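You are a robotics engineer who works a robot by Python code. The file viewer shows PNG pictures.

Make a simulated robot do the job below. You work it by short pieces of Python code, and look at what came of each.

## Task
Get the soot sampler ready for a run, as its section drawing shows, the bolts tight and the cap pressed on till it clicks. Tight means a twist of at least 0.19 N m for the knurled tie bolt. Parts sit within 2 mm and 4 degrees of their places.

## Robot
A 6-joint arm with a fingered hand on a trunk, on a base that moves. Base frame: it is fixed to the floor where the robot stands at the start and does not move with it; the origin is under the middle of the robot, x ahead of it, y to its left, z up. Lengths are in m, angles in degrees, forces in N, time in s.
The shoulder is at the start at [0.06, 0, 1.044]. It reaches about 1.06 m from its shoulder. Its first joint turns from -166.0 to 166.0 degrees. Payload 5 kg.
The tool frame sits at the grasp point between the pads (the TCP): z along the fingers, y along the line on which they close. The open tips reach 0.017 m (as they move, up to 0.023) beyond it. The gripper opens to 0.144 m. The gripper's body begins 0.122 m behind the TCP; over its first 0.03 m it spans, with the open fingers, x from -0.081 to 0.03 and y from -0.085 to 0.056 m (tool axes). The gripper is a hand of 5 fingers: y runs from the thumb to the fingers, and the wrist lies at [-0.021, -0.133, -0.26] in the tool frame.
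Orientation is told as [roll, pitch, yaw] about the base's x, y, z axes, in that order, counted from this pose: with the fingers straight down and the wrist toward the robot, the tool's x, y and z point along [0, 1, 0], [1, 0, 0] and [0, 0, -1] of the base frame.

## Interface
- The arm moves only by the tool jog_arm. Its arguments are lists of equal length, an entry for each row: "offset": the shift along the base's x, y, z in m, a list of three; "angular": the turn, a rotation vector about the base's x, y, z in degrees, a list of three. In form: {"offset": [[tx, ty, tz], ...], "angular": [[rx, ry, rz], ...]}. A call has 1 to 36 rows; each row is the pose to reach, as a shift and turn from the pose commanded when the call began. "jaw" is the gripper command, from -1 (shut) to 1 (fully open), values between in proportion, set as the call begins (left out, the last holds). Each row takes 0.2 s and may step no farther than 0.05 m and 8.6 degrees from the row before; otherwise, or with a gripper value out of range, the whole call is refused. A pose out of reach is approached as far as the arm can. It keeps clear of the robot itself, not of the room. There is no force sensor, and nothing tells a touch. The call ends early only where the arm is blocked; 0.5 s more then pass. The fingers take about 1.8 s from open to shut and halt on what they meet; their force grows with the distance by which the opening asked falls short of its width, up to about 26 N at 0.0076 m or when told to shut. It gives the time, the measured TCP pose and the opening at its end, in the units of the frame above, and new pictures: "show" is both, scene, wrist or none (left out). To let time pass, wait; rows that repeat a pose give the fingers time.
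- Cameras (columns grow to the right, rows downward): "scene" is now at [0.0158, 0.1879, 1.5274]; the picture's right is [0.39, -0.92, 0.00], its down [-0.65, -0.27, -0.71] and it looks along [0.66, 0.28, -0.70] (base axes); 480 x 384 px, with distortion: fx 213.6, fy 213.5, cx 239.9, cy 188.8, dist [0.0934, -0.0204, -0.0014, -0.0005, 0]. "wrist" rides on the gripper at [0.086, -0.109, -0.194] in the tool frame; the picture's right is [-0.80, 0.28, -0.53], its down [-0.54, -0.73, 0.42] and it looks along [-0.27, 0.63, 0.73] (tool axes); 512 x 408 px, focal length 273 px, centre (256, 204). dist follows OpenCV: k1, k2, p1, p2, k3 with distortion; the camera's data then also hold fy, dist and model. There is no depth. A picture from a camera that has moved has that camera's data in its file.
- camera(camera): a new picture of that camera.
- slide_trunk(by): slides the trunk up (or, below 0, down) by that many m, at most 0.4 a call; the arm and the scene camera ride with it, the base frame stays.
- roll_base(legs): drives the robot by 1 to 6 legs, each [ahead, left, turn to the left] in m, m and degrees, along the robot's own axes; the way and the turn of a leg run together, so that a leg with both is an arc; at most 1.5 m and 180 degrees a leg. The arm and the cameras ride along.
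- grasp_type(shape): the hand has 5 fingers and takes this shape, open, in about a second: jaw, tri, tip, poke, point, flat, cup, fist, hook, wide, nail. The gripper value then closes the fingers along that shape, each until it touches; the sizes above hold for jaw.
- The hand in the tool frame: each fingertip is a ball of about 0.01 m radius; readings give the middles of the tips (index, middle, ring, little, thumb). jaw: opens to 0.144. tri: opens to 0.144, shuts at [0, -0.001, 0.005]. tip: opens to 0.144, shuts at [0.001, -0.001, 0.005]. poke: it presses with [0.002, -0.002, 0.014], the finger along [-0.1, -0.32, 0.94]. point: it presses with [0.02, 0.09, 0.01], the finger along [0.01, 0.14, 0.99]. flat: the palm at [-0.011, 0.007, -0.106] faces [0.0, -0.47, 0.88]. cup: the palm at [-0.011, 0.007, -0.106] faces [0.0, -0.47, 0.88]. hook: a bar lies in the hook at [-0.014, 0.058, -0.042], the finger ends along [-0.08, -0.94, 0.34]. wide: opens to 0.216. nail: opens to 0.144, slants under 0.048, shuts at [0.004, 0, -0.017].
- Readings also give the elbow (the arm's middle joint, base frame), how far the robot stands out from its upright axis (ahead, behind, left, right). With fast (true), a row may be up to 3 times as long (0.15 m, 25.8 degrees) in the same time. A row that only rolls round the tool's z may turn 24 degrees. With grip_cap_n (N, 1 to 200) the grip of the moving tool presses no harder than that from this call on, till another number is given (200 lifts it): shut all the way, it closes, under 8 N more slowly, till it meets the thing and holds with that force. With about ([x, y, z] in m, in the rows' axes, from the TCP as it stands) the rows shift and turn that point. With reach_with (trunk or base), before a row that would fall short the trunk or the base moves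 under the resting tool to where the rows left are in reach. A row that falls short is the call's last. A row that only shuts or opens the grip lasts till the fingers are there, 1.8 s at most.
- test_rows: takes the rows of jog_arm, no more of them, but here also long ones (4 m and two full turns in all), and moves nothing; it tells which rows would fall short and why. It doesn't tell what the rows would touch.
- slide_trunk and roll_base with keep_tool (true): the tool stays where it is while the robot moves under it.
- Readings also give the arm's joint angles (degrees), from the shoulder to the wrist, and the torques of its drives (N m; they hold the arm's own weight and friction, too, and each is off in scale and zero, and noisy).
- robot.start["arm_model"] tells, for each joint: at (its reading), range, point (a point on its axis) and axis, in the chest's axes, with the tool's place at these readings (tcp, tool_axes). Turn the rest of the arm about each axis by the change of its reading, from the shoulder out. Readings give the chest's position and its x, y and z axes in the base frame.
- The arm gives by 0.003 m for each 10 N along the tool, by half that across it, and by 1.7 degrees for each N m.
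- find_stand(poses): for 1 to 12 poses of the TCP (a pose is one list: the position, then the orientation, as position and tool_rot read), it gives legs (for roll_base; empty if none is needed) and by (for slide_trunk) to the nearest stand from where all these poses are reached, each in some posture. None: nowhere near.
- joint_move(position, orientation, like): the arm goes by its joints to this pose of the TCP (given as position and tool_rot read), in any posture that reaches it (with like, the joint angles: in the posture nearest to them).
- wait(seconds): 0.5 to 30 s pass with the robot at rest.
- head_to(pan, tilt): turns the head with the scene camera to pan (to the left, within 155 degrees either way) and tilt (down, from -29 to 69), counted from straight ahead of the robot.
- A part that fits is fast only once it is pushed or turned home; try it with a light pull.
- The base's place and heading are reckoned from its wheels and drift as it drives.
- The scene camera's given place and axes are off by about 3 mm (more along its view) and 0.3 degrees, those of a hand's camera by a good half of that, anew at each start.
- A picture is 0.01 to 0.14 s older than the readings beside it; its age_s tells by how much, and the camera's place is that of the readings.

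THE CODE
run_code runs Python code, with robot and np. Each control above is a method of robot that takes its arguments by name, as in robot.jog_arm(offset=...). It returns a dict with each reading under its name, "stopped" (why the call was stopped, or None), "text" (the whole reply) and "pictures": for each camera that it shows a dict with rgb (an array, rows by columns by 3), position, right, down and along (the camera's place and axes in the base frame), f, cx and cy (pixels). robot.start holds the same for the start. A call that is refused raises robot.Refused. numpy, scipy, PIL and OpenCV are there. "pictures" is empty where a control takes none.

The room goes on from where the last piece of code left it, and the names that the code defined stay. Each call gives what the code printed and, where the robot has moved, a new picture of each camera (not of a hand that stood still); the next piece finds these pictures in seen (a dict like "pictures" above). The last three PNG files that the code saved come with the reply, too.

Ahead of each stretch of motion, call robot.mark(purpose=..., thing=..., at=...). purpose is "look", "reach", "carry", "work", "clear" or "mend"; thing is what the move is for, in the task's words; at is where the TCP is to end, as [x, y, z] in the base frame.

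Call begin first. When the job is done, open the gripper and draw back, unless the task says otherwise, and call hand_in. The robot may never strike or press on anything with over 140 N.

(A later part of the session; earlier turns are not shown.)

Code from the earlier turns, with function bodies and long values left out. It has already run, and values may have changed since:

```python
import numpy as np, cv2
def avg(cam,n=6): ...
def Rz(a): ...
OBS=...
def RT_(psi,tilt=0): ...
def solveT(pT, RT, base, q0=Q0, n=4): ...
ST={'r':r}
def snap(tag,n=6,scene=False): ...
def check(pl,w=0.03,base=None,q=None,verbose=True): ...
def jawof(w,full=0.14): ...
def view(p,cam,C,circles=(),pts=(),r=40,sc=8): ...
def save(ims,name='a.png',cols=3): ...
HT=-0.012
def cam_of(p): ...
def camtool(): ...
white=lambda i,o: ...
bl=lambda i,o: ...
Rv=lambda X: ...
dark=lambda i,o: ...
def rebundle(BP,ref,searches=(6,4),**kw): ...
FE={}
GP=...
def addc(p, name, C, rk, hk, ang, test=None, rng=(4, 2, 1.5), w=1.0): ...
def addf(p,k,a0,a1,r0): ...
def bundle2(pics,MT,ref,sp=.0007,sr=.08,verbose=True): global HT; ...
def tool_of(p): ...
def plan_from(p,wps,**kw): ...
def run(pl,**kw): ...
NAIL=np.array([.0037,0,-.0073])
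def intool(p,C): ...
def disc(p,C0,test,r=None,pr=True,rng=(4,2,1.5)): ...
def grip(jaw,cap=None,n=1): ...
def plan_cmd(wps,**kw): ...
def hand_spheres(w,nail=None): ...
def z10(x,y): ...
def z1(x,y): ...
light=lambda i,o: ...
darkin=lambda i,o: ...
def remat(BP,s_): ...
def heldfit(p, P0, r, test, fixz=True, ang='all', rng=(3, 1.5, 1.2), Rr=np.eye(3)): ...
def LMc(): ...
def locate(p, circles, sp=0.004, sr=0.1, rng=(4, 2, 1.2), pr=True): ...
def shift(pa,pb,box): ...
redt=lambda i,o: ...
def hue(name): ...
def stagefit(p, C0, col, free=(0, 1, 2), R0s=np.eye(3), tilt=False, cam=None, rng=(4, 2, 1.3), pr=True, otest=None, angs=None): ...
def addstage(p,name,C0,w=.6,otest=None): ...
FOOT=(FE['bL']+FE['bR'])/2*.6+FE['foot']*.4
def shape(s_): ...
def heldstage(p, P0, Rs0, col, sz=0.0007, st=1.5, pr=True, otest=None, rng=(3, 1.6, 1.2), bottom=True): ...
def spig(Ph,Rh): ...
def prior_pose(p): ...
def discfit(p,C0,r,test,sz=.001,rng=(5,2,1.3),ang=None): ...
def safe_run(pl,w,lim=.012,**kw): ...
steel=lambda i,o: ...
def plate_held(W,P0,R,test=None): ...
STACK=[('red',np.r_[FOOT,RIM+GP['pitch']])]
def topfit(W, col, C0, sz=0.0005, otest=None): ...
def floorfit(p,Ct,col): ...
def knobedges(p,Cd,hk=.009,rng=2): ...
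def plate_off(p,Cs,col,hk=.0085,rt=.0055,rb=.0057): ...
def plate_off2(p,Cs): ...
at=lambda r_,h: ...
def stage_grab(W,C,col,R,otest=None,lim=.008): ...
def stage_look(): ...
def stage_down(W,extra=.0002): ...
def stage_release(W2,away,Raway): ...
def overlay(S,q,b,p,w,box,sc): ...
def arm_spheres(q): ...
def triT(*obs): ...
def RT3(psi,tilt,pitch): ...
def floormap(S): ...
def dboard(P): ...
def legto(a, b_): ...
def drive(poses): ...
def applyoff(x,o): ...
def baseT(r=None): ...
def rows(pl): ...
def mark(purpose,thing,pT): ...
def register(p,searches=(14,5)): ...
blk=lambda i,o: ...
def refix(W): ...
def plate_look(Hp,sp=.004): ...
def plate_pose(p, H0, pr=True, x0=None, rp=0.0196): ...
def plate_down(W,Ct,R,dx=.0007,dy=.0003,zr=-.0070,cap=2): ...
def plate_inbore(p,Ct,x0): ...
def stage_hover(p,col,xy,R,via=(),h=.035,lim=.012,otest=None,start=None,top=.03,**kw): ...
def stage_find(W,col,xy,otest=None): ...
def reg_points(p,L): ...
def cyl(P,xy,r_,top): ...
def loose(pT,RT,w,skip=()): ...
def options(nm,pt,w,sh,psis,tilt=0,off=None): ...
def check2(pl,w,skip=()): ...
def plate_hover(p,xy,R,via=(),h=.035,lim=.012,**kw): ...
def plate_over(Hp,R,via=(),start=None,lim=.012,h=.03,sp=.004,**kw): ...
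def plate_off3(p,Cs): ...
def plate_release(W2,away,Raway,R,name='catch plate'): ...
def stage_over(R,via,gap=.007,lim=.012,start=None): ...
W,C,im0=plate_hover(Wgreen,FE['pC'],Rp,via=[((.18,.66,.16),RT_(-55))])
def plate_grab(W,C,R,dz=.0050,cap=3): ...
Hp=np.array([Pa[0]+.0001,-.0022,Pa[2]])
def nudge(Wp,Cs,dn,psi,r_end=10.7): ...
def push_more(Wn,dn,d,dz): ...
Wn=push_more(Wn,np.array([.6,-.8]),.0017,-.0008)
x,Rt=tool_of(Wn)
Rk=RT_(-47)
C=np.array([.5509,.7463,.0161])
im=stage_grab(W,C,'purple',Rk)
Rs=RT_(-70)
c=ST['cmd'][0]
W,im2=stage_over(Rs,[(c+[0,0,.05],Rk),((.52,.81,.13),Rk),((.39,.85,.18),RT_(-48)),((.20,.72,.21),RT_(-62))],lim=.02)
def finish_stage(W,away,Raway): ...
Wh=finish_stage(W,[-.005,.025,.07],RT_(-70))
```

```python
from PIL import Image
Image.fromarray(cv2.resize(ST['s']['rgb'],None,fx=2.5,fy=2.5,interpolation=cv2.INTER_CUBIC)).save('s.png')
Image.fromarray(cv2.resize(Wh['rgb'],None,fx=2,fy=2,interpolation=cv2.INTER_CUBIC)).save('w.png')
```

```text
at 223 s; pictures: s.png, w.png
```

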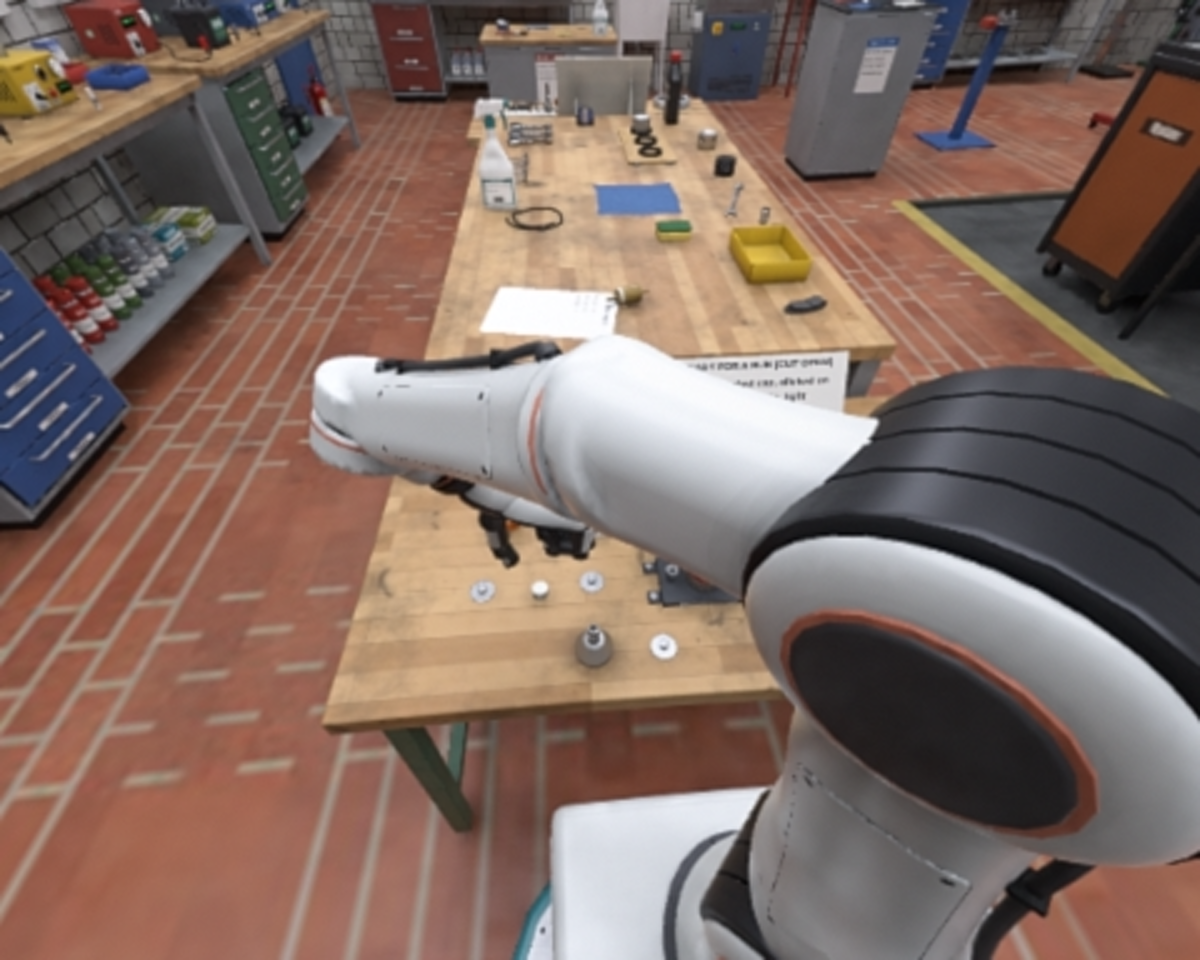

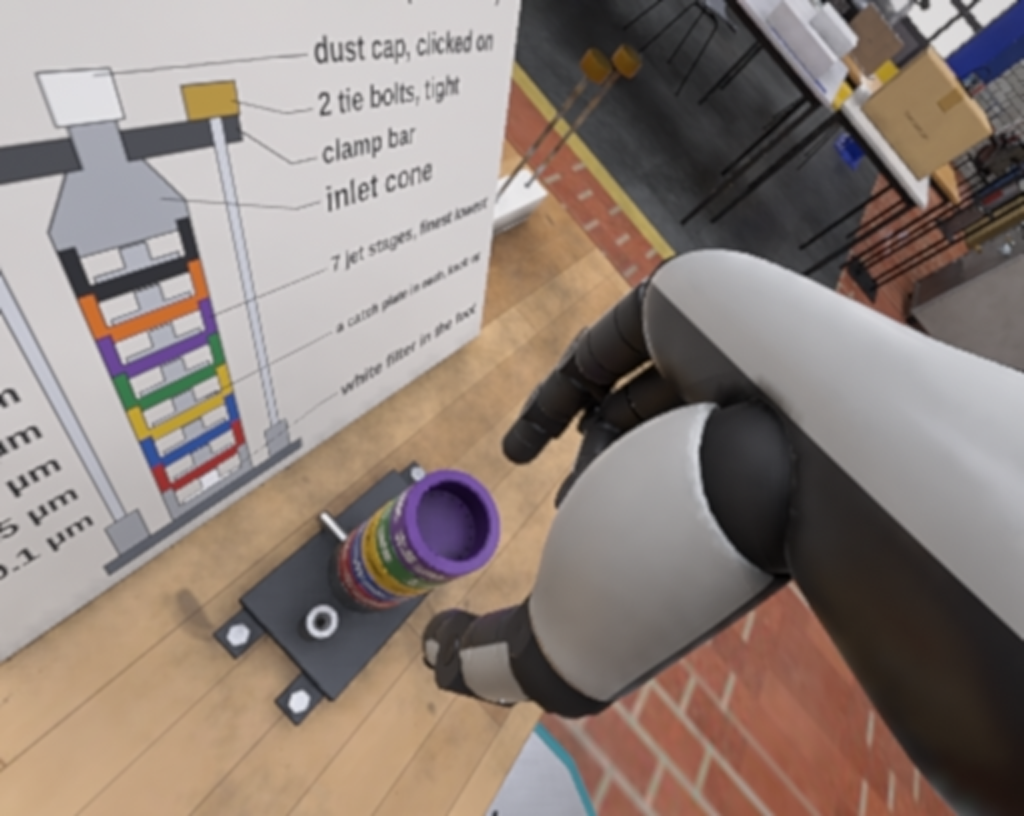

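```python
S=avg('scene',3);ST['s']=S
Image.fromarray(cv2.resize(S['rgb'],None,fx=2.5,fy=2.5,interpolation=cv2.INTER_CUBIC)).save('s.png')
options('pF',np.r_[FE['pF'],HT+.0078],.022,'nail',[-40,-50,-60,-70,-80])
options('pA',np.r_[FE['pA'],HT+.0078],.022,'nail',[-20,-35,-45,-60,-70])
options('pB',np.r_[FE['pB'],HT+.0078],.022,'nail',[-20,-35,-45,-60,-70])
options('orange',np.r_[FE['orange'],HT+.017],.073,'tip',[-20,-35,-45,-60,-70])
print(tool_of(Wh), Hp, Rs)
```

```text
pF -40: e76/54/78 board 14 | -50: e70/64/81 board 23 | -60: e63/75/83 board 31 | -70: e55/86/84 board 36 | -80: e44/99/83 board 38
pA -20: e71/44/64 orange 66 | -35: e63/59/71 orange 76 | -45: e56/70/74 orange 85 | -60: e39/89/74 orange 77 | -70:! e12/111/65 orange 69
pB -20: e121/44/108 cap 26 | -35: e115/56/109 cap 26 | -45: e111/63/110 cap 26 | -60: e103/74/113 cap 32 | -70: e98/82/114 cap 32
orange -20: e105/40/88 board 46 | -35: e99/53/92 board 44 | -45: e94/62/94 board 46 | -60: e86/76/97 board 56 | -70: e80/85/99 board 66
(array([0.1738, 0.5518, 0.1991]), array([[ 0.9413,  0.3375, -0.0008],
       [ 0.3375, -0.9413,  0.0005],
       [-0.0006, -0.0008, -1.    ]])) [ 0.0032 -0.0022 -0.0025] [[ 0.9397  0.342   0.    ]
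 [ 0.342  -0.9397  0.    ]
 [ 0.      0.     -1.    ]]
at 223 s; pictures: s.png
```

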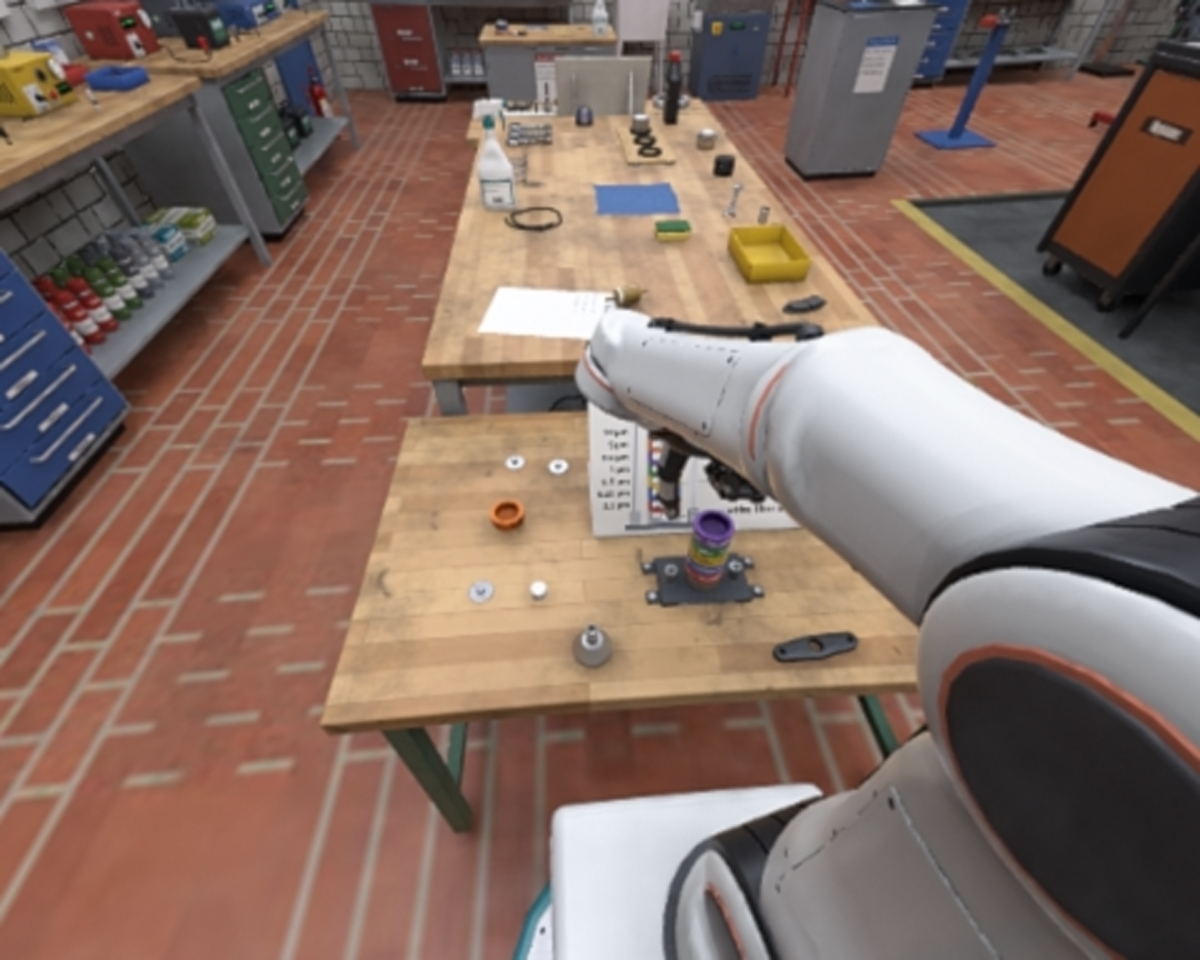

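```python
Rp=RT_(-68)
g=np.r_[FE['pF'],HT+.0078]-Rp@NAIL
mark('reach','catch plate',g)
via=[(np.array([.19,.79,.185]),Rp),(np.array([.41,.80,.12]),Rp)]
s0=ST['shape'];ST['shape']='nail'
pl=plan_from(Wh,via+[(g+[0,0,.075],Rp),(g+[0,0,.035],Rp)],v=.2,blend=.04);check2(pl,.03);e,wo,q=check(pl,.03);check((pl[0],pl[1][:6]),.14)
ST['shape']=s0
assert e<.05 and min(wo.values())>.012
shape('nail')
W,C,im0=plate_hover(Wh,FE['pF'],Rp,via=via)
print((C[:2]-FE['pF'])*1e3);save([im0])
```

```text
loose {}
rows 18 ikerr 0.00 maxdq 8 q_end [-23.  57.   0.  56. -64.  87.  81.] elbow max 123 q6 min 78 q7 77..91 {'board': 0.003, 'ribs': 0.058}
rows 6 ikerr 0.00 maxdq 5 q_end [-35.   7.   0. 110. -64.  92.  90.] elbow max 123 q6 min 78 q7 81..90 {}
Traceback (most recent call last):
  File "code106", line 8, in <module>
    assert e<.05 and min(wo.values())>.012
           ^^^^^^^^^^^^^^^^^^^^^^^^^^^^^^^
AssertionError
at 223 s; pictures: none, as the robot has not moved
```

```python
def trace(pl,w,key='board'):
    base=baseT();q=np.array(ST['r']['joint angles'],float)
    for p,R in pl[1]:
        q,e=solveT(p,R,base,q,1);H=hand_spheres(w);P=H[:,:3]@R.T+p;r_=H[:,3];A_=arm_spheres(q);PA=A_[:,:3]@Rz(base[2]).T+[base[0],base[1],base[3]]
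        dh=OBS[key](P)-r_;da=OBS[key](PA)-A_[:,3];print(p.round(3),'hand %.3f'%dh.min(),H[dh.argmin(),:3],'arm %.3f'%da.min(),da.argmin())
ST['shape']='nail';trace(pl,.03);ST['shape']=s0
```

```text
[0.175 0.564 0.198] hand 0.166 [ 0.005  0.047 -0.018] arm 0.284 35
[0.176 0.589 0.197] hand 0.163 [ 0.005  0.047 -0.018] arm 0.282 35
[0.179 0.626 0.195] hand 0.160 [ 0.005  0.047 -0.018] arm 0.279 35
[0.181 0.664 0.192] hand 0.156 [ 0.005  0.047 -0.018] arm 0.278 35
[0.184 0.703 0.19 ] hand 0.153 [ 0.005  0.047 -0.018] arm 0.282 35
[0.187 0.741 0.188] hand 0.149 [ 0.005  0.047 -0.018] arm 0.290 35
[0.197 0.778 0.184] hand 0.141 [ 0.005  0.047 -0.018] arm 0.294 35
[0.23  0.792 0.173] hand 0.113 [ 0.007  0.06  -0.043] arm 0.271 35
[0.267 0.793 0.162] hand 0.078 [ 0.007  0.06  -0.043] arm 0.241 35
[0.304 0.795 0.151] hand 0.046 [ 0.007  0.06  -0.043] arm 0.212 35
[0.341 0.797 0.141] hand 0.025 [ 0.007  0.06  -0.043] arm 0.185 35
[0.377 0.798 0.129] hand 0.031 [ 0.007  0.06  -0.043] arm 0.163 35
[0.412 0.792 0.113] hand 0.012 [-0.062  0.04  -0.058] arm 0.138 35
[0.437 0.775 0.091] hand 0.003 [-0.062  0.025 -0.09 ] arm 0.108 35
[0.455 0.759 0.071] hand 0.004 [-0.055  0.005 -0.115] arm 0.085 35
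[0.461 0.754 0.049] hand 0.011 [-0.055  0.005 -0.115] arm 0.076 35
[0.461 0.754 0.034] hand 0.017 [-0.055  0.005 -0.115] arm 0.076 35
[0.461 0.754 0.026] hand 0.021 [-0.055  0.005 -0.115] arm 0.075 35
at 223 s; pictures: none, as the robot has not moved
```

```python
def plate_hover2(p,xy,R,via=(),h=.035,lim=.012,**kw):
    g=np.r_[xy,HT+.0078]-R@NAIL;mark('reach','catch plate',g)
    pl=plan_from(p,list(via)+[(g+[0,0,h],R)],v=.2,blend=.04);assert check2(pl,.03)>.008;safe_run(pl,.03,lim,jaw=jawof(.022),**kw)
    W=snap('plate hover',8);prior_pose(W);C,e=discfit(W,np.r_[xy,HT+GP['h_pl']],GP['r_pl'],steel)
    return W,C,view(W,cam_of(W),C,[(C+[0,0,.009],.006)],[e],r=40,sc=7)
via=[(np.array([.19,.80,.18]),Rp),(np.array([.45,.825,.075]),Rp)]
ST['shape']='nail'
pl=plan_from(Wh,via+[(g+[0,0,.035],Rp)],v=.2,blend=.04);check2(pl,.03);e,wo,q=check(pl,.03)
ST['shape']=s0
assert e<.05 and min(wo.values())>.015
shape('nail')
W,C,im0=plate_hover2(Wh,FE['pF'],Rp,via=via)
print((C[:2]-FE['pF'])*1e3);save([im0])
```

```text
loose {}
rows 18 ikerr 0.00 maxdq 10 q_end [-23.  57.   0.  56. -64.  87.  81.] elbow max 123 q6 min 78 q7 76..91 {'board': 0.021, 'ribs': 0.058}
shape nail None 224.1 [[-0.0002, 0.0818, 0.0044], [-0.0124, -0.0049, -0.0685], [-0.0345, -0.0098, -0.0773], [-0.0509, -0.0117, -0.0884], [0.0003, -0.0821, 0.0031]]
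loose {}
rows 18 ikerr 0.00 maxdq 10 q_end [-23.  57.   0.  56. -64.  87.  81.] elbow max 123 q6 min 78 q7 76..91 {'board': 0.021, 'ribs': 0.058}
stopped None t 229.2 at [0.4606 0.7551 0.0287] err mm [-0.1  1.3  2.7] deg [0.06 0.13 0.33] w 0.023 q [-22.9, 56.5, 0.0, 56.7, -64.0, 86.1, 80.6]
disc [461.7  757.28  -6.77] dz 0.14 52 med 0.02 mad 0.09
[-2.4046  2.0653]
at 229 s; pictures: scene, wrist, a.png
```

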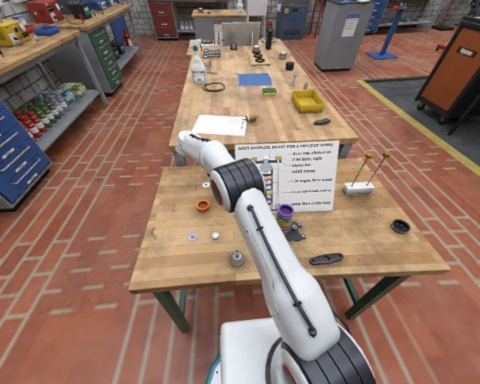

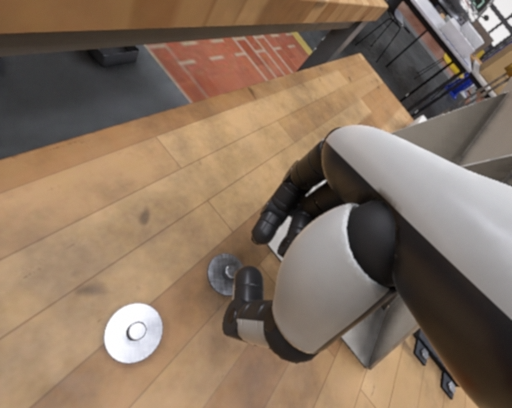

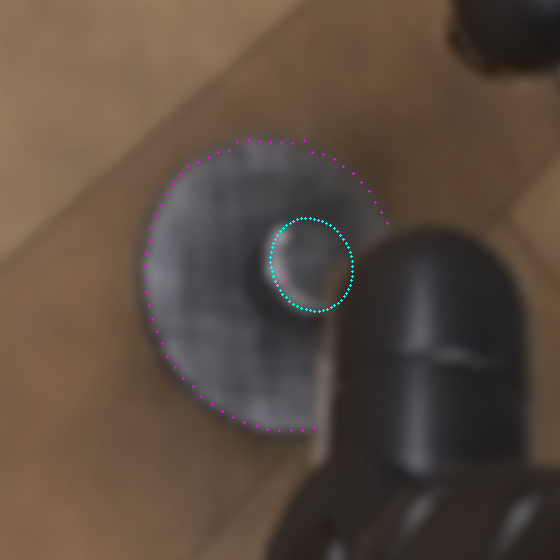

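```python
CA,e=discfit(W,np.r_[FE['pA'],HT+GP['h_pl']],GP['r_pl']+.0004,steel,sz=.0002);FE['pA']=CA[:2].copy()
Wa,Pa=plate_grab(W,C,Rp,cap=4)
Hp=np.array([Pa[0]+.0001,-.0022,Pa[2]]);c=ST['cmd'][0].copy();Rs=RT_(-72)
W,Ct,im=plate_over(Hp,Rs,via=[(c+[0,0,.03],Rp),(np.array([.445,.825,.085]),Rp),(np.array([.21,.79,.175]),Rs)])
x0=plate_pose(W,Hp)[3];save([im])
```

```text
disc [479.44 843.33  -7.01] dz -0.10 72 med -0.33 mad 0.33
loose {}
rows 4 ikerr 0.00 maxdq 1 q_end [-23.  59.   0.  58. -64.  83.  84.] elbow max 58 q6 min 83 q7 82..84 {'board': 0.024, 'ribs': 0.059}
stopped None t 230.5 at [ 0.4588  0.7557 -0.0086] err mm [0.2 0.9 0.4] deg [-0.05  0.22 -0.24] w 0.023 q [-23.1, 59.1, 0.0, 57.3, -63.6, 83.6, 84.1]
disc [463.27 758.1   -6.22] dz 0.14 33 med 0.09 mad 0.24
disc in tool [ 5.0106 -0.589  -2.4415] planned [ 3.8 -1.2 -2.3]
grip None 232.0 0.0032 [0.0058, 0.0104, -0.0154] [-0.0124, -0.0053, -0.0724] [0.0025, -0.0151, -0.0173]
loose {'stack': 0.026}
rows 20 ikerr 0.00 maxdq 10 q_end [ -8.  -5.   0. 127. -63.  70.  85.] elbow max 127 q6 min 70 q7 76..92 {'board': 0.022}
stopped None t 237.2 at [0.1771 0.5247 0.1613] err mm [ 1.8  1.6 -0.5] deg [-0.06  0.07  0.16] w 0.0021 q [-8.5, -4.6, 0.0, 126.8, -63.0, 70.5, 85.3]
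fix [-1.1  -1.39 -0.25 -2.97 -0.77 -1.83] [(72, 0.11), (72, 0.17), (72, 0.11), (72, 0.17)]
top purple rel mm [-0.05  0.54 -0.04] [(18, -0.14, 0.4), (15, -0.06, 0.19), (59, 0.18, 0.31)]
plate over centre [ 4.95 -3.04 -2.33] d [ 0.  -0.7  0.1  1.9 -2.1] [(34, 0.31), (21, 0.25)]
plate over centre [ 4.95 -3.04 -2.33] d [ 0.  -0.7  0.1  1.9 -2.1] [(34, 0.31), (21, 0.25)]
at 237 s; pictures: scene, wrist, a.png
```

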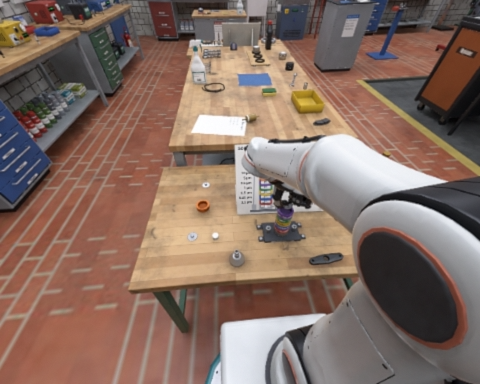

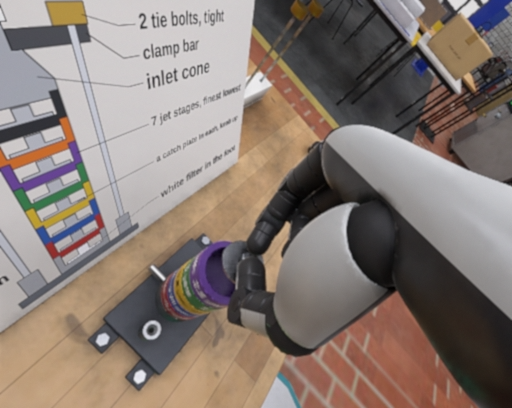

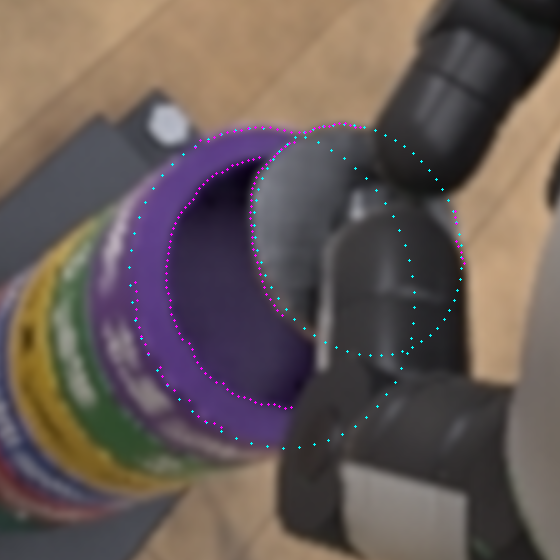

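```python
refix(W);Ct=np.r_[Ct[:2]-0*W['fix'][:2],Ct[2]]
W2,err,im=plate_down(W,Ct,Rs,dx=.0001,dy=-.0011,zr=-.0067,cap=2)
Cw,im2=plate_inbore(W2,Ct,x0);save([im,im2])
```

```text
plate over centre [ 4.95 -3.04 -2.33] d [ 0.  -0.7  0.1  1.9 -2.1] [(34, 0.31), (21, 0.25)]
rows 5 ikerr 0.00 maxdq 3 q_end [ -9.  -2.   0. 131. -67.  65.  96.] elbow max 131 q6 min 65 q7 88..96 {}
stopped None t 238.4 at [0.1758 0.5241 0.1278] err mm [0.3 0.1 0.7] deg [0.36 0.15 0.07] w 0.0021 q [-9.5, -2.7, 0.0, 131.1, -66.0, 64.6, 95.5]
fix [-0.39  0.08 -1.06 -2.12 -0.24 -0.39] [(72, 0.06), (72, 0.21), (70, 0.17), (72, 0.19)]
plate rel bore (tool axes) mm [-0.05 -0.94  0.12] 0.0021
d [ 0.2  0.   0.   2.4 -5.9] 30 centre rel bore (level tool axes) mm [-0.28 -0.33  4.69] normal [ 0.067  0.013 -0.998]
at 238 s; pictures: scene, wrist, a.png
```

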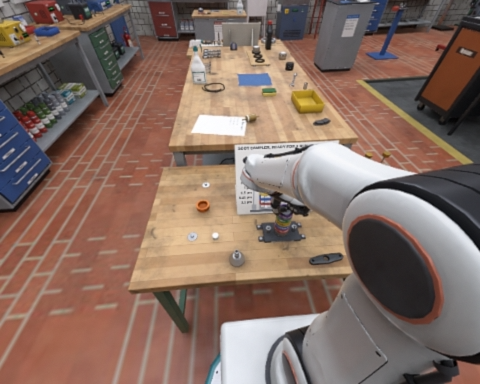

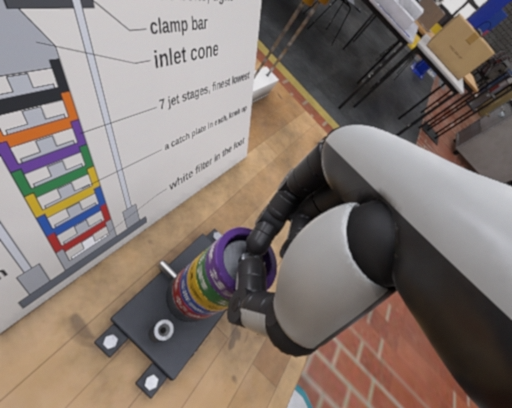

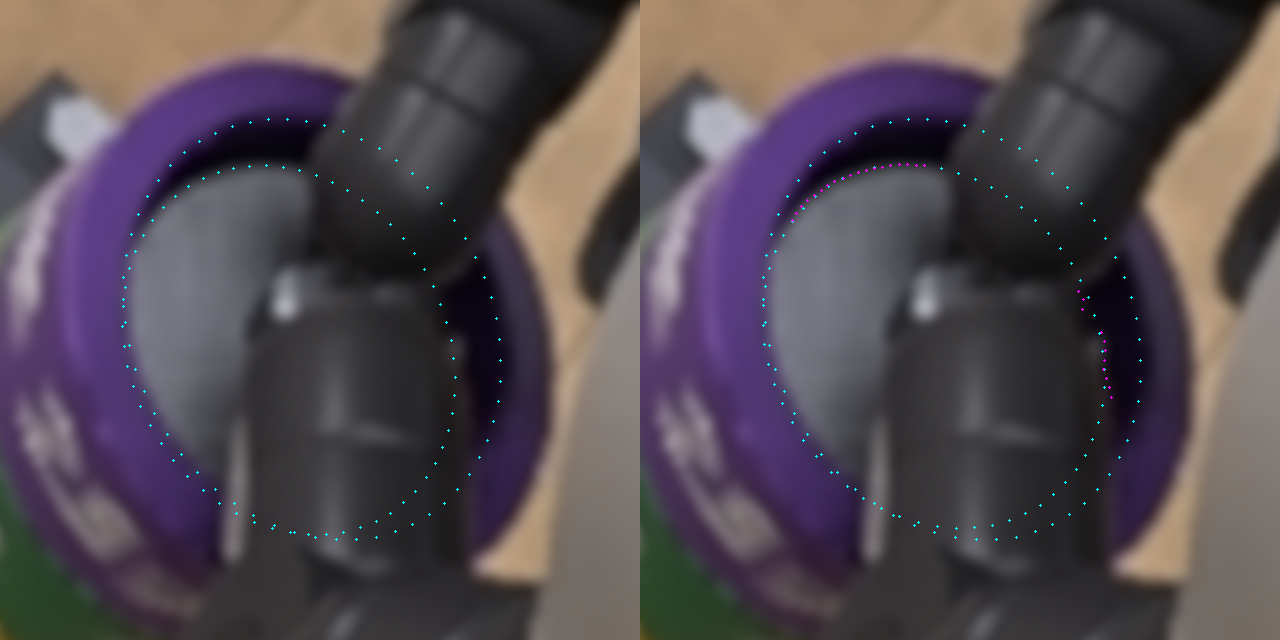

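```python
W3_,im=plate_release(W2,np.array([-.002,.025,.068]),RT_(-68),Rs);save([im])
```

```text
grip None 239.7 0.0121 [0.0038, 0.0175, -0.0161] [-0.0115, -0.006, -0.069] [0.0028, -0.017, -0.0169]
rows 5 ikerr 0.00 maxdq 5 q_end [-12.  -8.   0. 125. -63.  74.  79.] elbow max 130 q6 min 66 q7 79..94 {}
stopped None t 241.1 at [0.1722 0.548  0.1957] err mm [-1.2 -0.9  0.7] deg [-0.25 -0.3  -0.04] w 0.0131 q [-12.3, -8.2, 0.0, 125.4, -63.0, 74.9, 80.1]
fix [ 0.39  0.92 -1.36 -1.53 -0.13 -1.46] [(72, 0.12), (12, 1.18), (72, 0.11), (47, 0.12), (72, 0.13)]
top purple rel mm [-0.32 -0.03 -0.01] [(36, -0.24, 0.24), (41, -0.11, 0.1), (56, 0.35, 0.31)]
plate off mm [-1.1 -0.6] |1.25| r 19.43 [(48, 0.03, 0.29), (36, 0.04, 0.13)]
tool axes [-1.23  0.23  0.  ] vs foot [-1.71 -1.99]
at 241 s; pictures: scene, wrist, a.png
```

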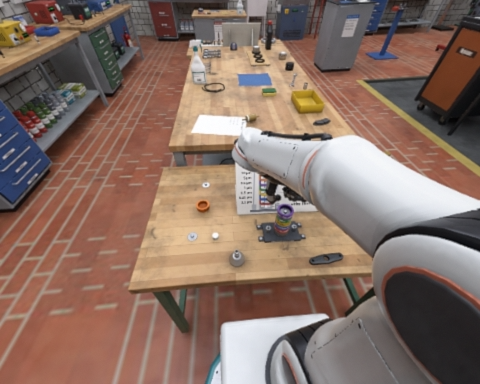

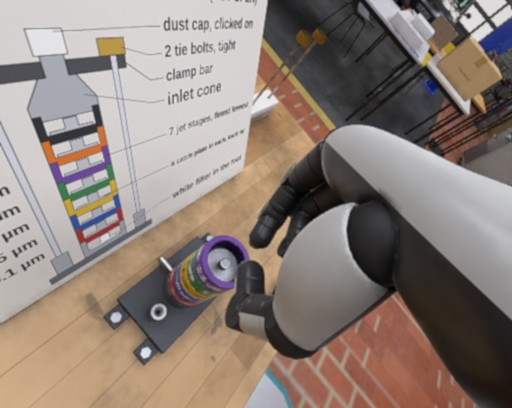

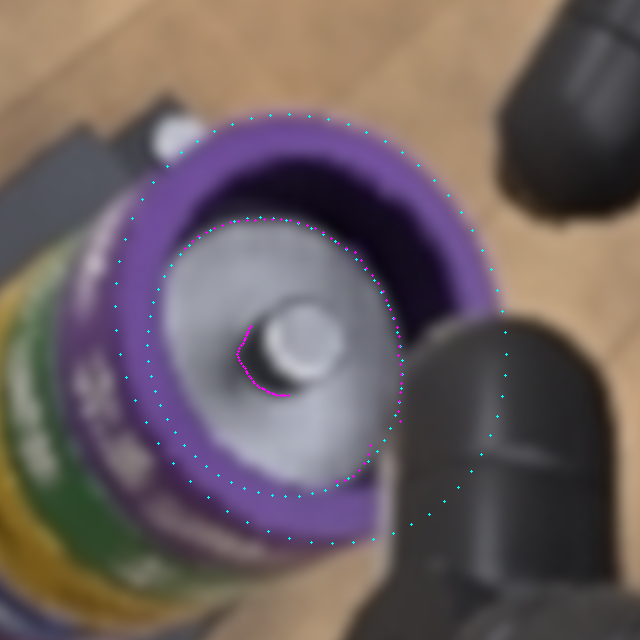

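```python
Cs,E=topfit(W3_,'purple',STACK[-1][1],sz=.0001)
mark('mend','catch plate',Cs+[0,0,.01]);shape('tip')
dn=np.array([-.75,-.66])
W4=nudge(W3_,Cs,dn,-52,r_end=10.4)
```

```text
top purple rel mm [-0.32 -0.03 -0.01] [(36, -0.24, 0.24), (41, -0.11, 0.1), (56, 0.35, 0.31)]
shape tip None 242.0 [[0.0002, 0.0785, 0.0044], [-0.0128, -0.0062, -0.0671], [-0.0348, -0.0107, -0.0793], [-0.0509, -0.0129, -0.0875], [0.0015, -0.082, 0.0026]]
rows 5 ikerr 0.00 maxdq 5 q_end [-11. -15.   0. 138. -61.  57.  77.] elbow max 138 q6 min 57 q7 73..78 {}
stopped None t 243.7 at [0.1414 0.5569 0.1535] err mm [0.2 1.  0.3] deg [0.27 0.11 0.13] w 0.0794 q [-11.3, -15.4, 0.0, 138.2, -60.7, 57.6, 76.7]
fix [ 1.13 -2.   -0.92 -0.73  0.85  0.63] [(72, 0.07), (9, 0.56), (72, 0.13), (72, 0.14), (36, 0.22)]
top purple rel mm [ 0.06  0.31 -0.03] [(29, -0.36, 0.36), (51, -0.33, 0.21), (73, -0.01, 0.48)]
plate off mm [-1.09 -0.62] |1.25| r 19.81 [(41, 0.02, 0.17), (36, -0.02, 0.13)]
stopped None t 245.2 at [0.1396 0.5606 0.1429] err mm [-2.3  2.7  1.8] deg [-0.09 -0.05 -0.09] w 0.0745 q [-12.1, -14.3, 0.0, 139.0, -61.7, 56.6, 79.8]
fix [ 2.14 -0.97 -1.48 -1.62  0.41  0.02] [(72, 0.07), (72, 0.15), (72, 0.14), (47, 0.2)]
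top purple rel mm [ 0.52  0.26 -0.02] [(28, -0.2, 0.42), (50, -0.26, 0.16), (73, 0.12, 0.46)]
plate off mm [0.34 0.68] |0.76| r 20.27 [(21, 0.03, 0.26), (28, 0.03, 0.08)]
ball [-8.5849 -5.4549  1.4603] vs foot [ 0.5671 -0.4237]
at 245 s; pictures: scene, wrist, a.png
```

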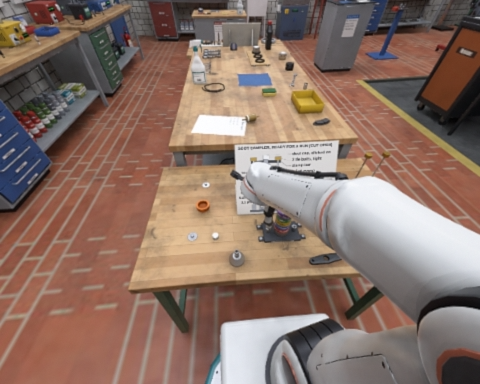

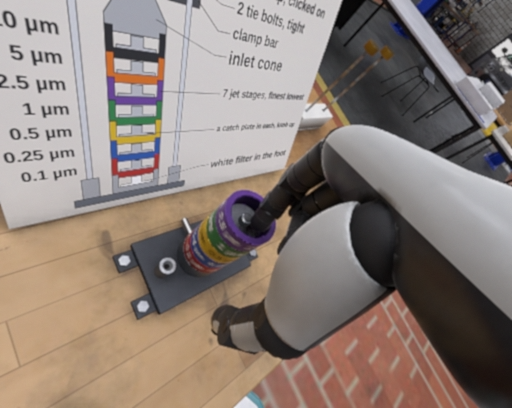

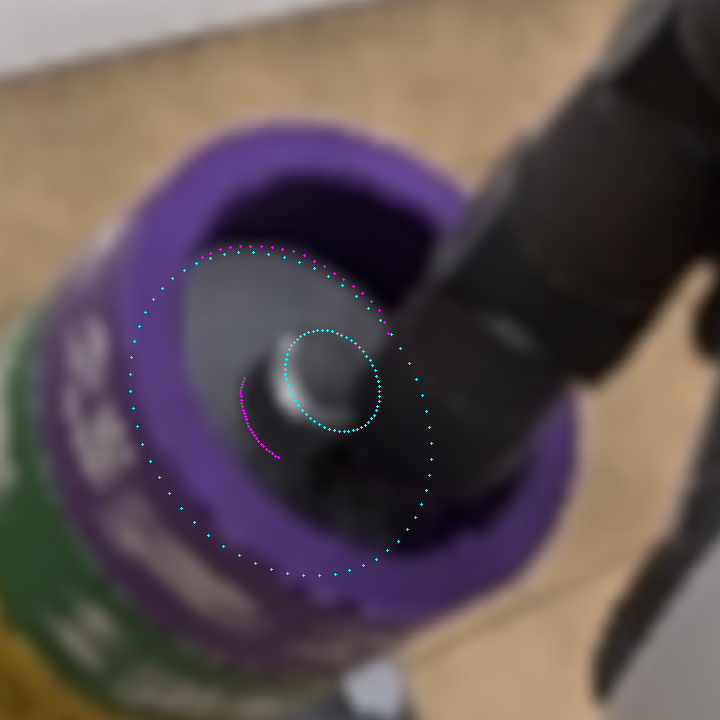

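```python
x,Rt=tool_of(W4);Rk=RT_(-58)
mark('clear','catch plate',x+[0,.01,.045])
pl=plan_from(W4,[(x+[-.001,-.001,.006],None),(x+[-.001,-.001,.028],None),(x+[.012,.02,.05],RT_(-55))],v=.12,blend=.01);safe_run(pl,.075)
Wq=snap('after nudge',10);locate(Wq,LMc());Cs,E=topfit(Wq,'purple',STACK[-1][1],sz=.0001);o,E,Cd=plate_off3(Wq,Cs);print('vs foot',(Cd[:2]-FOOT)*1e3,(Cs[:2]-FOOT)*1e3)
imq=view(Wq,cam_of(Wq),Cs,[(Cd,.0194),(Cs,.0289)],E,r=40,sc=8);save([imq],'b.png')
assert np.hypot(*o)<.0016
W=stage_hover(Wq,'orange',[.325,.842],Rk,via=[(np.array([.2,.76,.17]),Rk)],top=.04)
C=stage_find(W,'orange',[.325,.842])
```

```text
rows 4 ikerr 0.00 maxdq 4 q_end [-15. -14.   0. 131. -61.  68.  75.] elbow max 138 q6 min 58 q7 74..77 {}
stopped None t 246.4 at [0.1532 0.5806 0.1917] err mm [-0.4  1.2 -0. ] deg [ 0.35  0.1  -0.11] w 0.0742 q [-15.6, -14.4, 0.0, 131.5, -60.6, 67.8, 74.7]
fix [ 0.57 -0.79 -0.61 -0.81  0.25 -0.14] [(72, 0.13), (29, 0.29), (72, 0.1), (72, 0.09), (18, 0.5)]
top purple rel mm [ 0.39 -0.22 -0.02] [(38, -0.3, 0.23), (53, -0.1, 0.17), (68, -0.19, 0.32)]
plate off mm [0.84 0.44] |0.95| r 19.61 [(46, 0.02, 0.22), (36, 0.07, 0.06)]
vs foot [ 0.9384 -1.1504] [ 0.0992 -1.5864]
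rows 13 ikerr 0.00 maxdq 7 q_end [-35.  39.   0.  85. -63.  78.  93.] elbow max 130 q6 min 69 q7 76..93 {}
stopped None t 249.9 at [0.3235 0.8411 0.0478] err mm [-1.9 -0.2  0.5] deg [0.03 0.1  0.17] w 0.0742 q [-35.2, 38.2, 0.0, 85.7, -63.0, 77.6, 92.8]
orange C [330.21 849.68  16.89] tilt [0. 0.] [(71, -0.09, 0.27), (41, -0.32, 0.39), (120, -0.14, 0.37)]
orange C [330.19 849.02  15.81] tilt [0. 0.] [(71, 0.04, 0.26), (41, -0.14, 0.37), (120, -0.02, 0.37)]
at 250 s; pictures: scene, wrist, b.png, a.png
```

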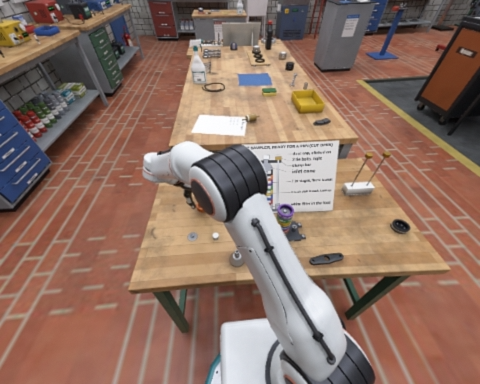

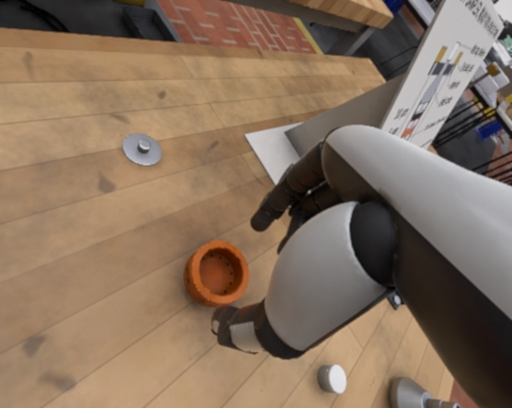

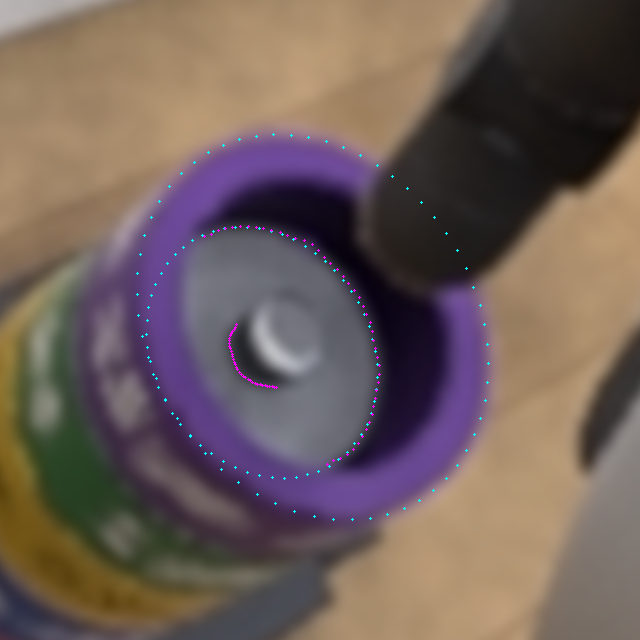

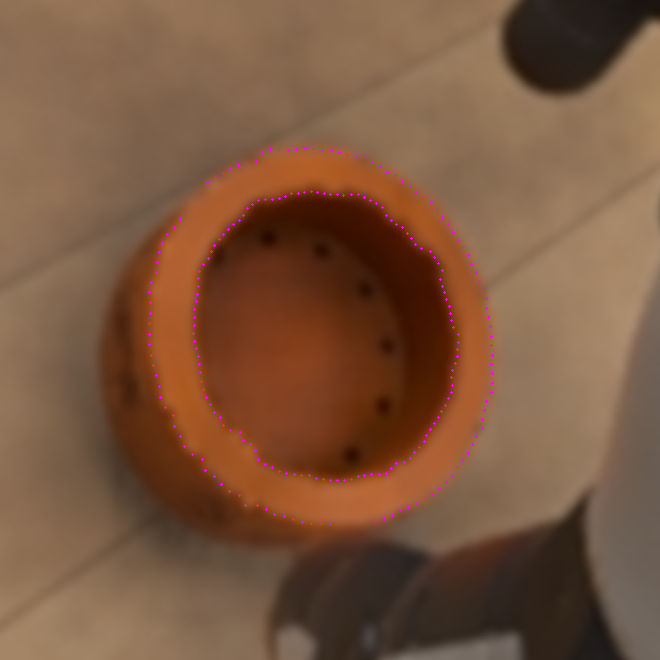

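```python
STACK[-1]=('purple',np.r_[FOOT+np.array([-.0002,-.0012]),STACK[-1][1][2]])
im0=stage_grab(W,C,'orange',Rk)
c=ST['cmd'][0].copy();Rs=RT_(-70)
W,im=stage_over(Rs,via=[(c+[0,0,.05],Rk),(np.array([.2,.75,.2]),Rs)])
save([im0,im])
```

```text
rows 4 ikerr 0.00 maxdq 2 q_end [-35.  43.   0.  84. -63.  75.  96.] elbow max 85 q6 min 75 q7 93..96 {}
stopped None t 251.1 at [0.3296 0.8486 0.0128] err mm [-1.  -0.3  0.7] deg [-0.18 -0.04 -0.01] w 0.0742 q [-35.5, 42.7, 0.0, 83.8, -63.3, 75.6, 95.9]
held top [-0.84 -0.83 -4.08] d [-1.01 -0.41 -0.41  0.06  1.76] [(30, 0.01, 0.41), (28, -0.04, 0.34), (92, 0.07, 0.44), (31, -0.12, 0.21)]
grip None 252.4 0.0519 [-0.0007, 0.034, 0.0063] [-0.0121, -0.0044, -0.0709] [0.0, -0.04, 0.0047]
held top [-0.98 -1.98 -4.28] d [-1.71  0.36 -0.01 -0.77  1.63] [(30, 0.07, 0.33), (24, 0.14, 0.31), (85, -0.17, 0.45), (31, -0.06, 0.29)]
held vs stack 0.007
rows 15 ikerr 0.00 maxdq 6 q_end [ -8.  -4.   0. 127. -63.  69.  84.] elbow max 127 q6 min 69 q7 80..95 {}
stopped None t 256.6 at [0.1825 0.5259 0.1634] err mm [0.5 0.2 0.1] deg [-0.15 -0.12  0.04] w 0.0515 q [-8.6, -4.4, 0.0, 126.3, -63.0, 69.2, 84.2]
fix [ 0.24 -0.05 -0.06 -2.03 -0.89  0.06] [(72, 0.07), (72, 0.16), (72, 0.08), (72, 0.15)]
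held top [-1.17 -2.03 -4.33] d [-1.56  0.4   0.04 -0.08 -0.52] [(22, -0.01, 0.47), (21, 0.07, 0.4), (84, -0.06, 0.49), (26, 0.09, 0.2)]
spigot - bore mm [ 1.8268 -0.2788  7.3364] avg [ 1.4105 -0.3178  7.3141] axis [-0.0115  0.0079  0.9999] shift (array([ 0.53, -0.5 ]), 0.961)
at 257 s; pictures: scene, wrist, a.png
```

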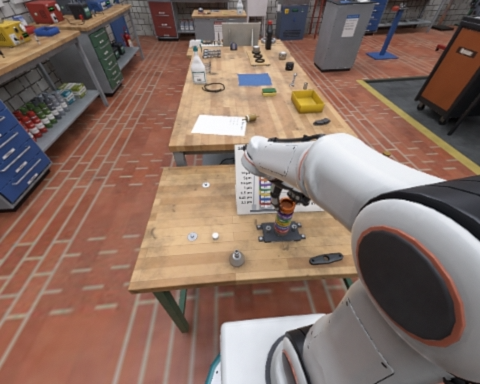

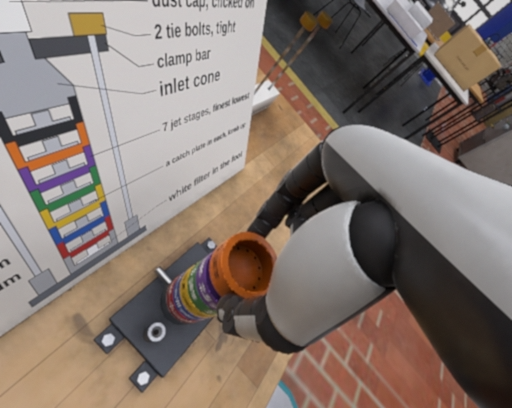

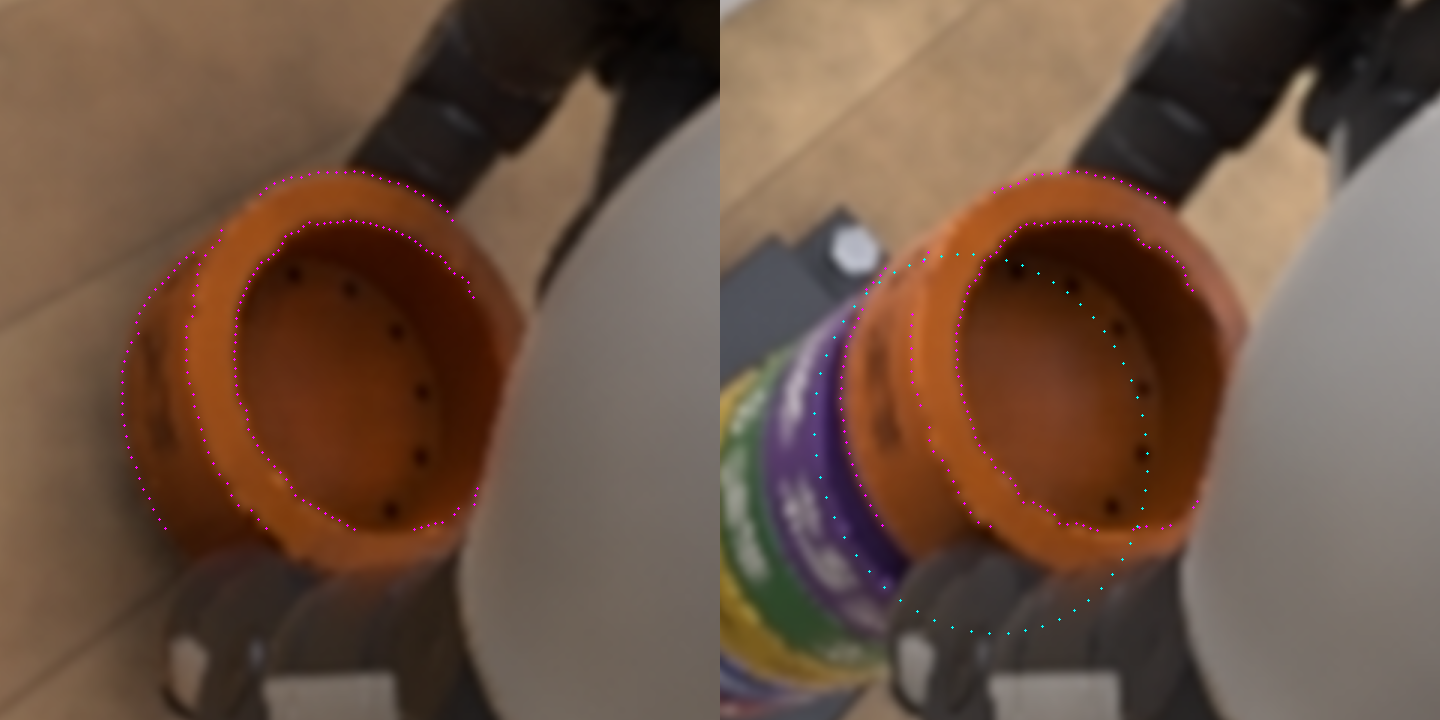

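```python
def stage_down(W,extra=.0002):
    H=ST['held'];col,Ct=STACK[-1];x,Rt=tool_of(W);d=Ct-(x+Rt@H['SP']);sd=GP['h_stage']-GP['pitch'];b=np.r_[ST.get('bias',[0,0]),0]
    pl=plan_from(W,[(x+[d[0],d[1],d[2]*.5]+b*.25,None),(x+d-[0,0,.002]+b*.3,None),(x+d-[0,0,sd+extra]+b,None)],v=.018,vend=.015,blend=.001);run(pl)
    W2=snap(H['col']+' seated',10);locate(W2,LMc());Ph,Rh,E=heldstage(W2,H['P0'],H['Rs0'],H['col'],sz=.0005,otest=H['otest']);x,Rt=tool_of(W2)
    res=x+Rt@spig(Ph,Rh)-Ct;print('spigot - bore mm',res*1e3,'avg',(x+Rt@H['SP']-Ct)*1e3,'axis',Rt@Rh[:,2],'shift',shift(W,W2,(234,240,262,280)),'thumb',shift(W,W2,(222,300,262,330)))
    return W2,res,view(W2,camtool(),np.zeros(3),r=60,sc=6)
ST['bias']=[0.0001,.0010]
Wh=finish_stage(W,np.array([-.006,.025,.06]),RT_(-68))
```

```text
stopped None t 257.7 at [0.1813 0.5271 0.1519] err mm [-0.1  0.4  1.2] deg [ 0.19 -0.01  0.09] w 0.051 q [-8.7, -3.7, 0.0, 127.4, -63.2, 67.8, 86.3]
fix [ 0.04 -0.4   0.33 -2.34 -0.66 -0.82] [(72, 0.07), (72, 0.17), (72, 0.09), (72, 0.16)]
held top [-1.45 -1.54 -4.42] d [-1.62 -0.22  0.13 -0.5   0.  ] [(21, -0.04, 0.33), (22, -0.01, 0.45), (87, 0.04, 0.45), (30, 0.09, 0.31)]
spigot - bore mm [-0.0681 -0.1053 -3.646 ] avg [ 0.0479  0.5598 -3.7459] axis [-0.002   0.0122  0.9999] shift (array([ 0.19, -0.25]), 0.98) thumb (array([ 0.43, -0.22]), 0.995)
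grip None 259.3 0.0736 [-0.0002, 0.047, 0.0063] [-0.0117, -0.0047, -0.0674] [-0.0004, -0.0496, 0.0044]
rows 5 ikerr 0.00 maxdq 3 q_end [-12.  -8.   0. 123. -63.  77.  77.] elbow max 126 q6 min 69 q7 77..85 {}
stopped None t 260.7 at [0.1751 0.5523 0.2112] err mm [-0.2  1.1 -1.3] deg [ 0.19 -0.05  0.04] w 0.0736 q [-12.4, -8.6, 0.0, 123.3, -62.5, 77.2, 77.3]
fix [ 0.36 -0.44 -1.7  -1.44 -0.58 -0.96] [(72, 0.09), (17, 0.73), (72, 0.11), (51, 0.38), (72, 0.11)]
orange C [179.43 526.49 155.33] tilt [0.31 0.21] [(55, -0.01, 0.16), (36, -0.27, 0.23), (120, 0.1, 0.25)]
free fit rel [-0.1655 -0.5262 -0.4211]
top orange rel mm [-0.23 -0.16 -0.01] [(36, -0.27, 0.23), (42, -0.12, 0.14), (89, 0.1, 0.23)]
vs foot [-0.4291 -1.3556]
at 261 s; pictures: scene, wrist, a.png
```

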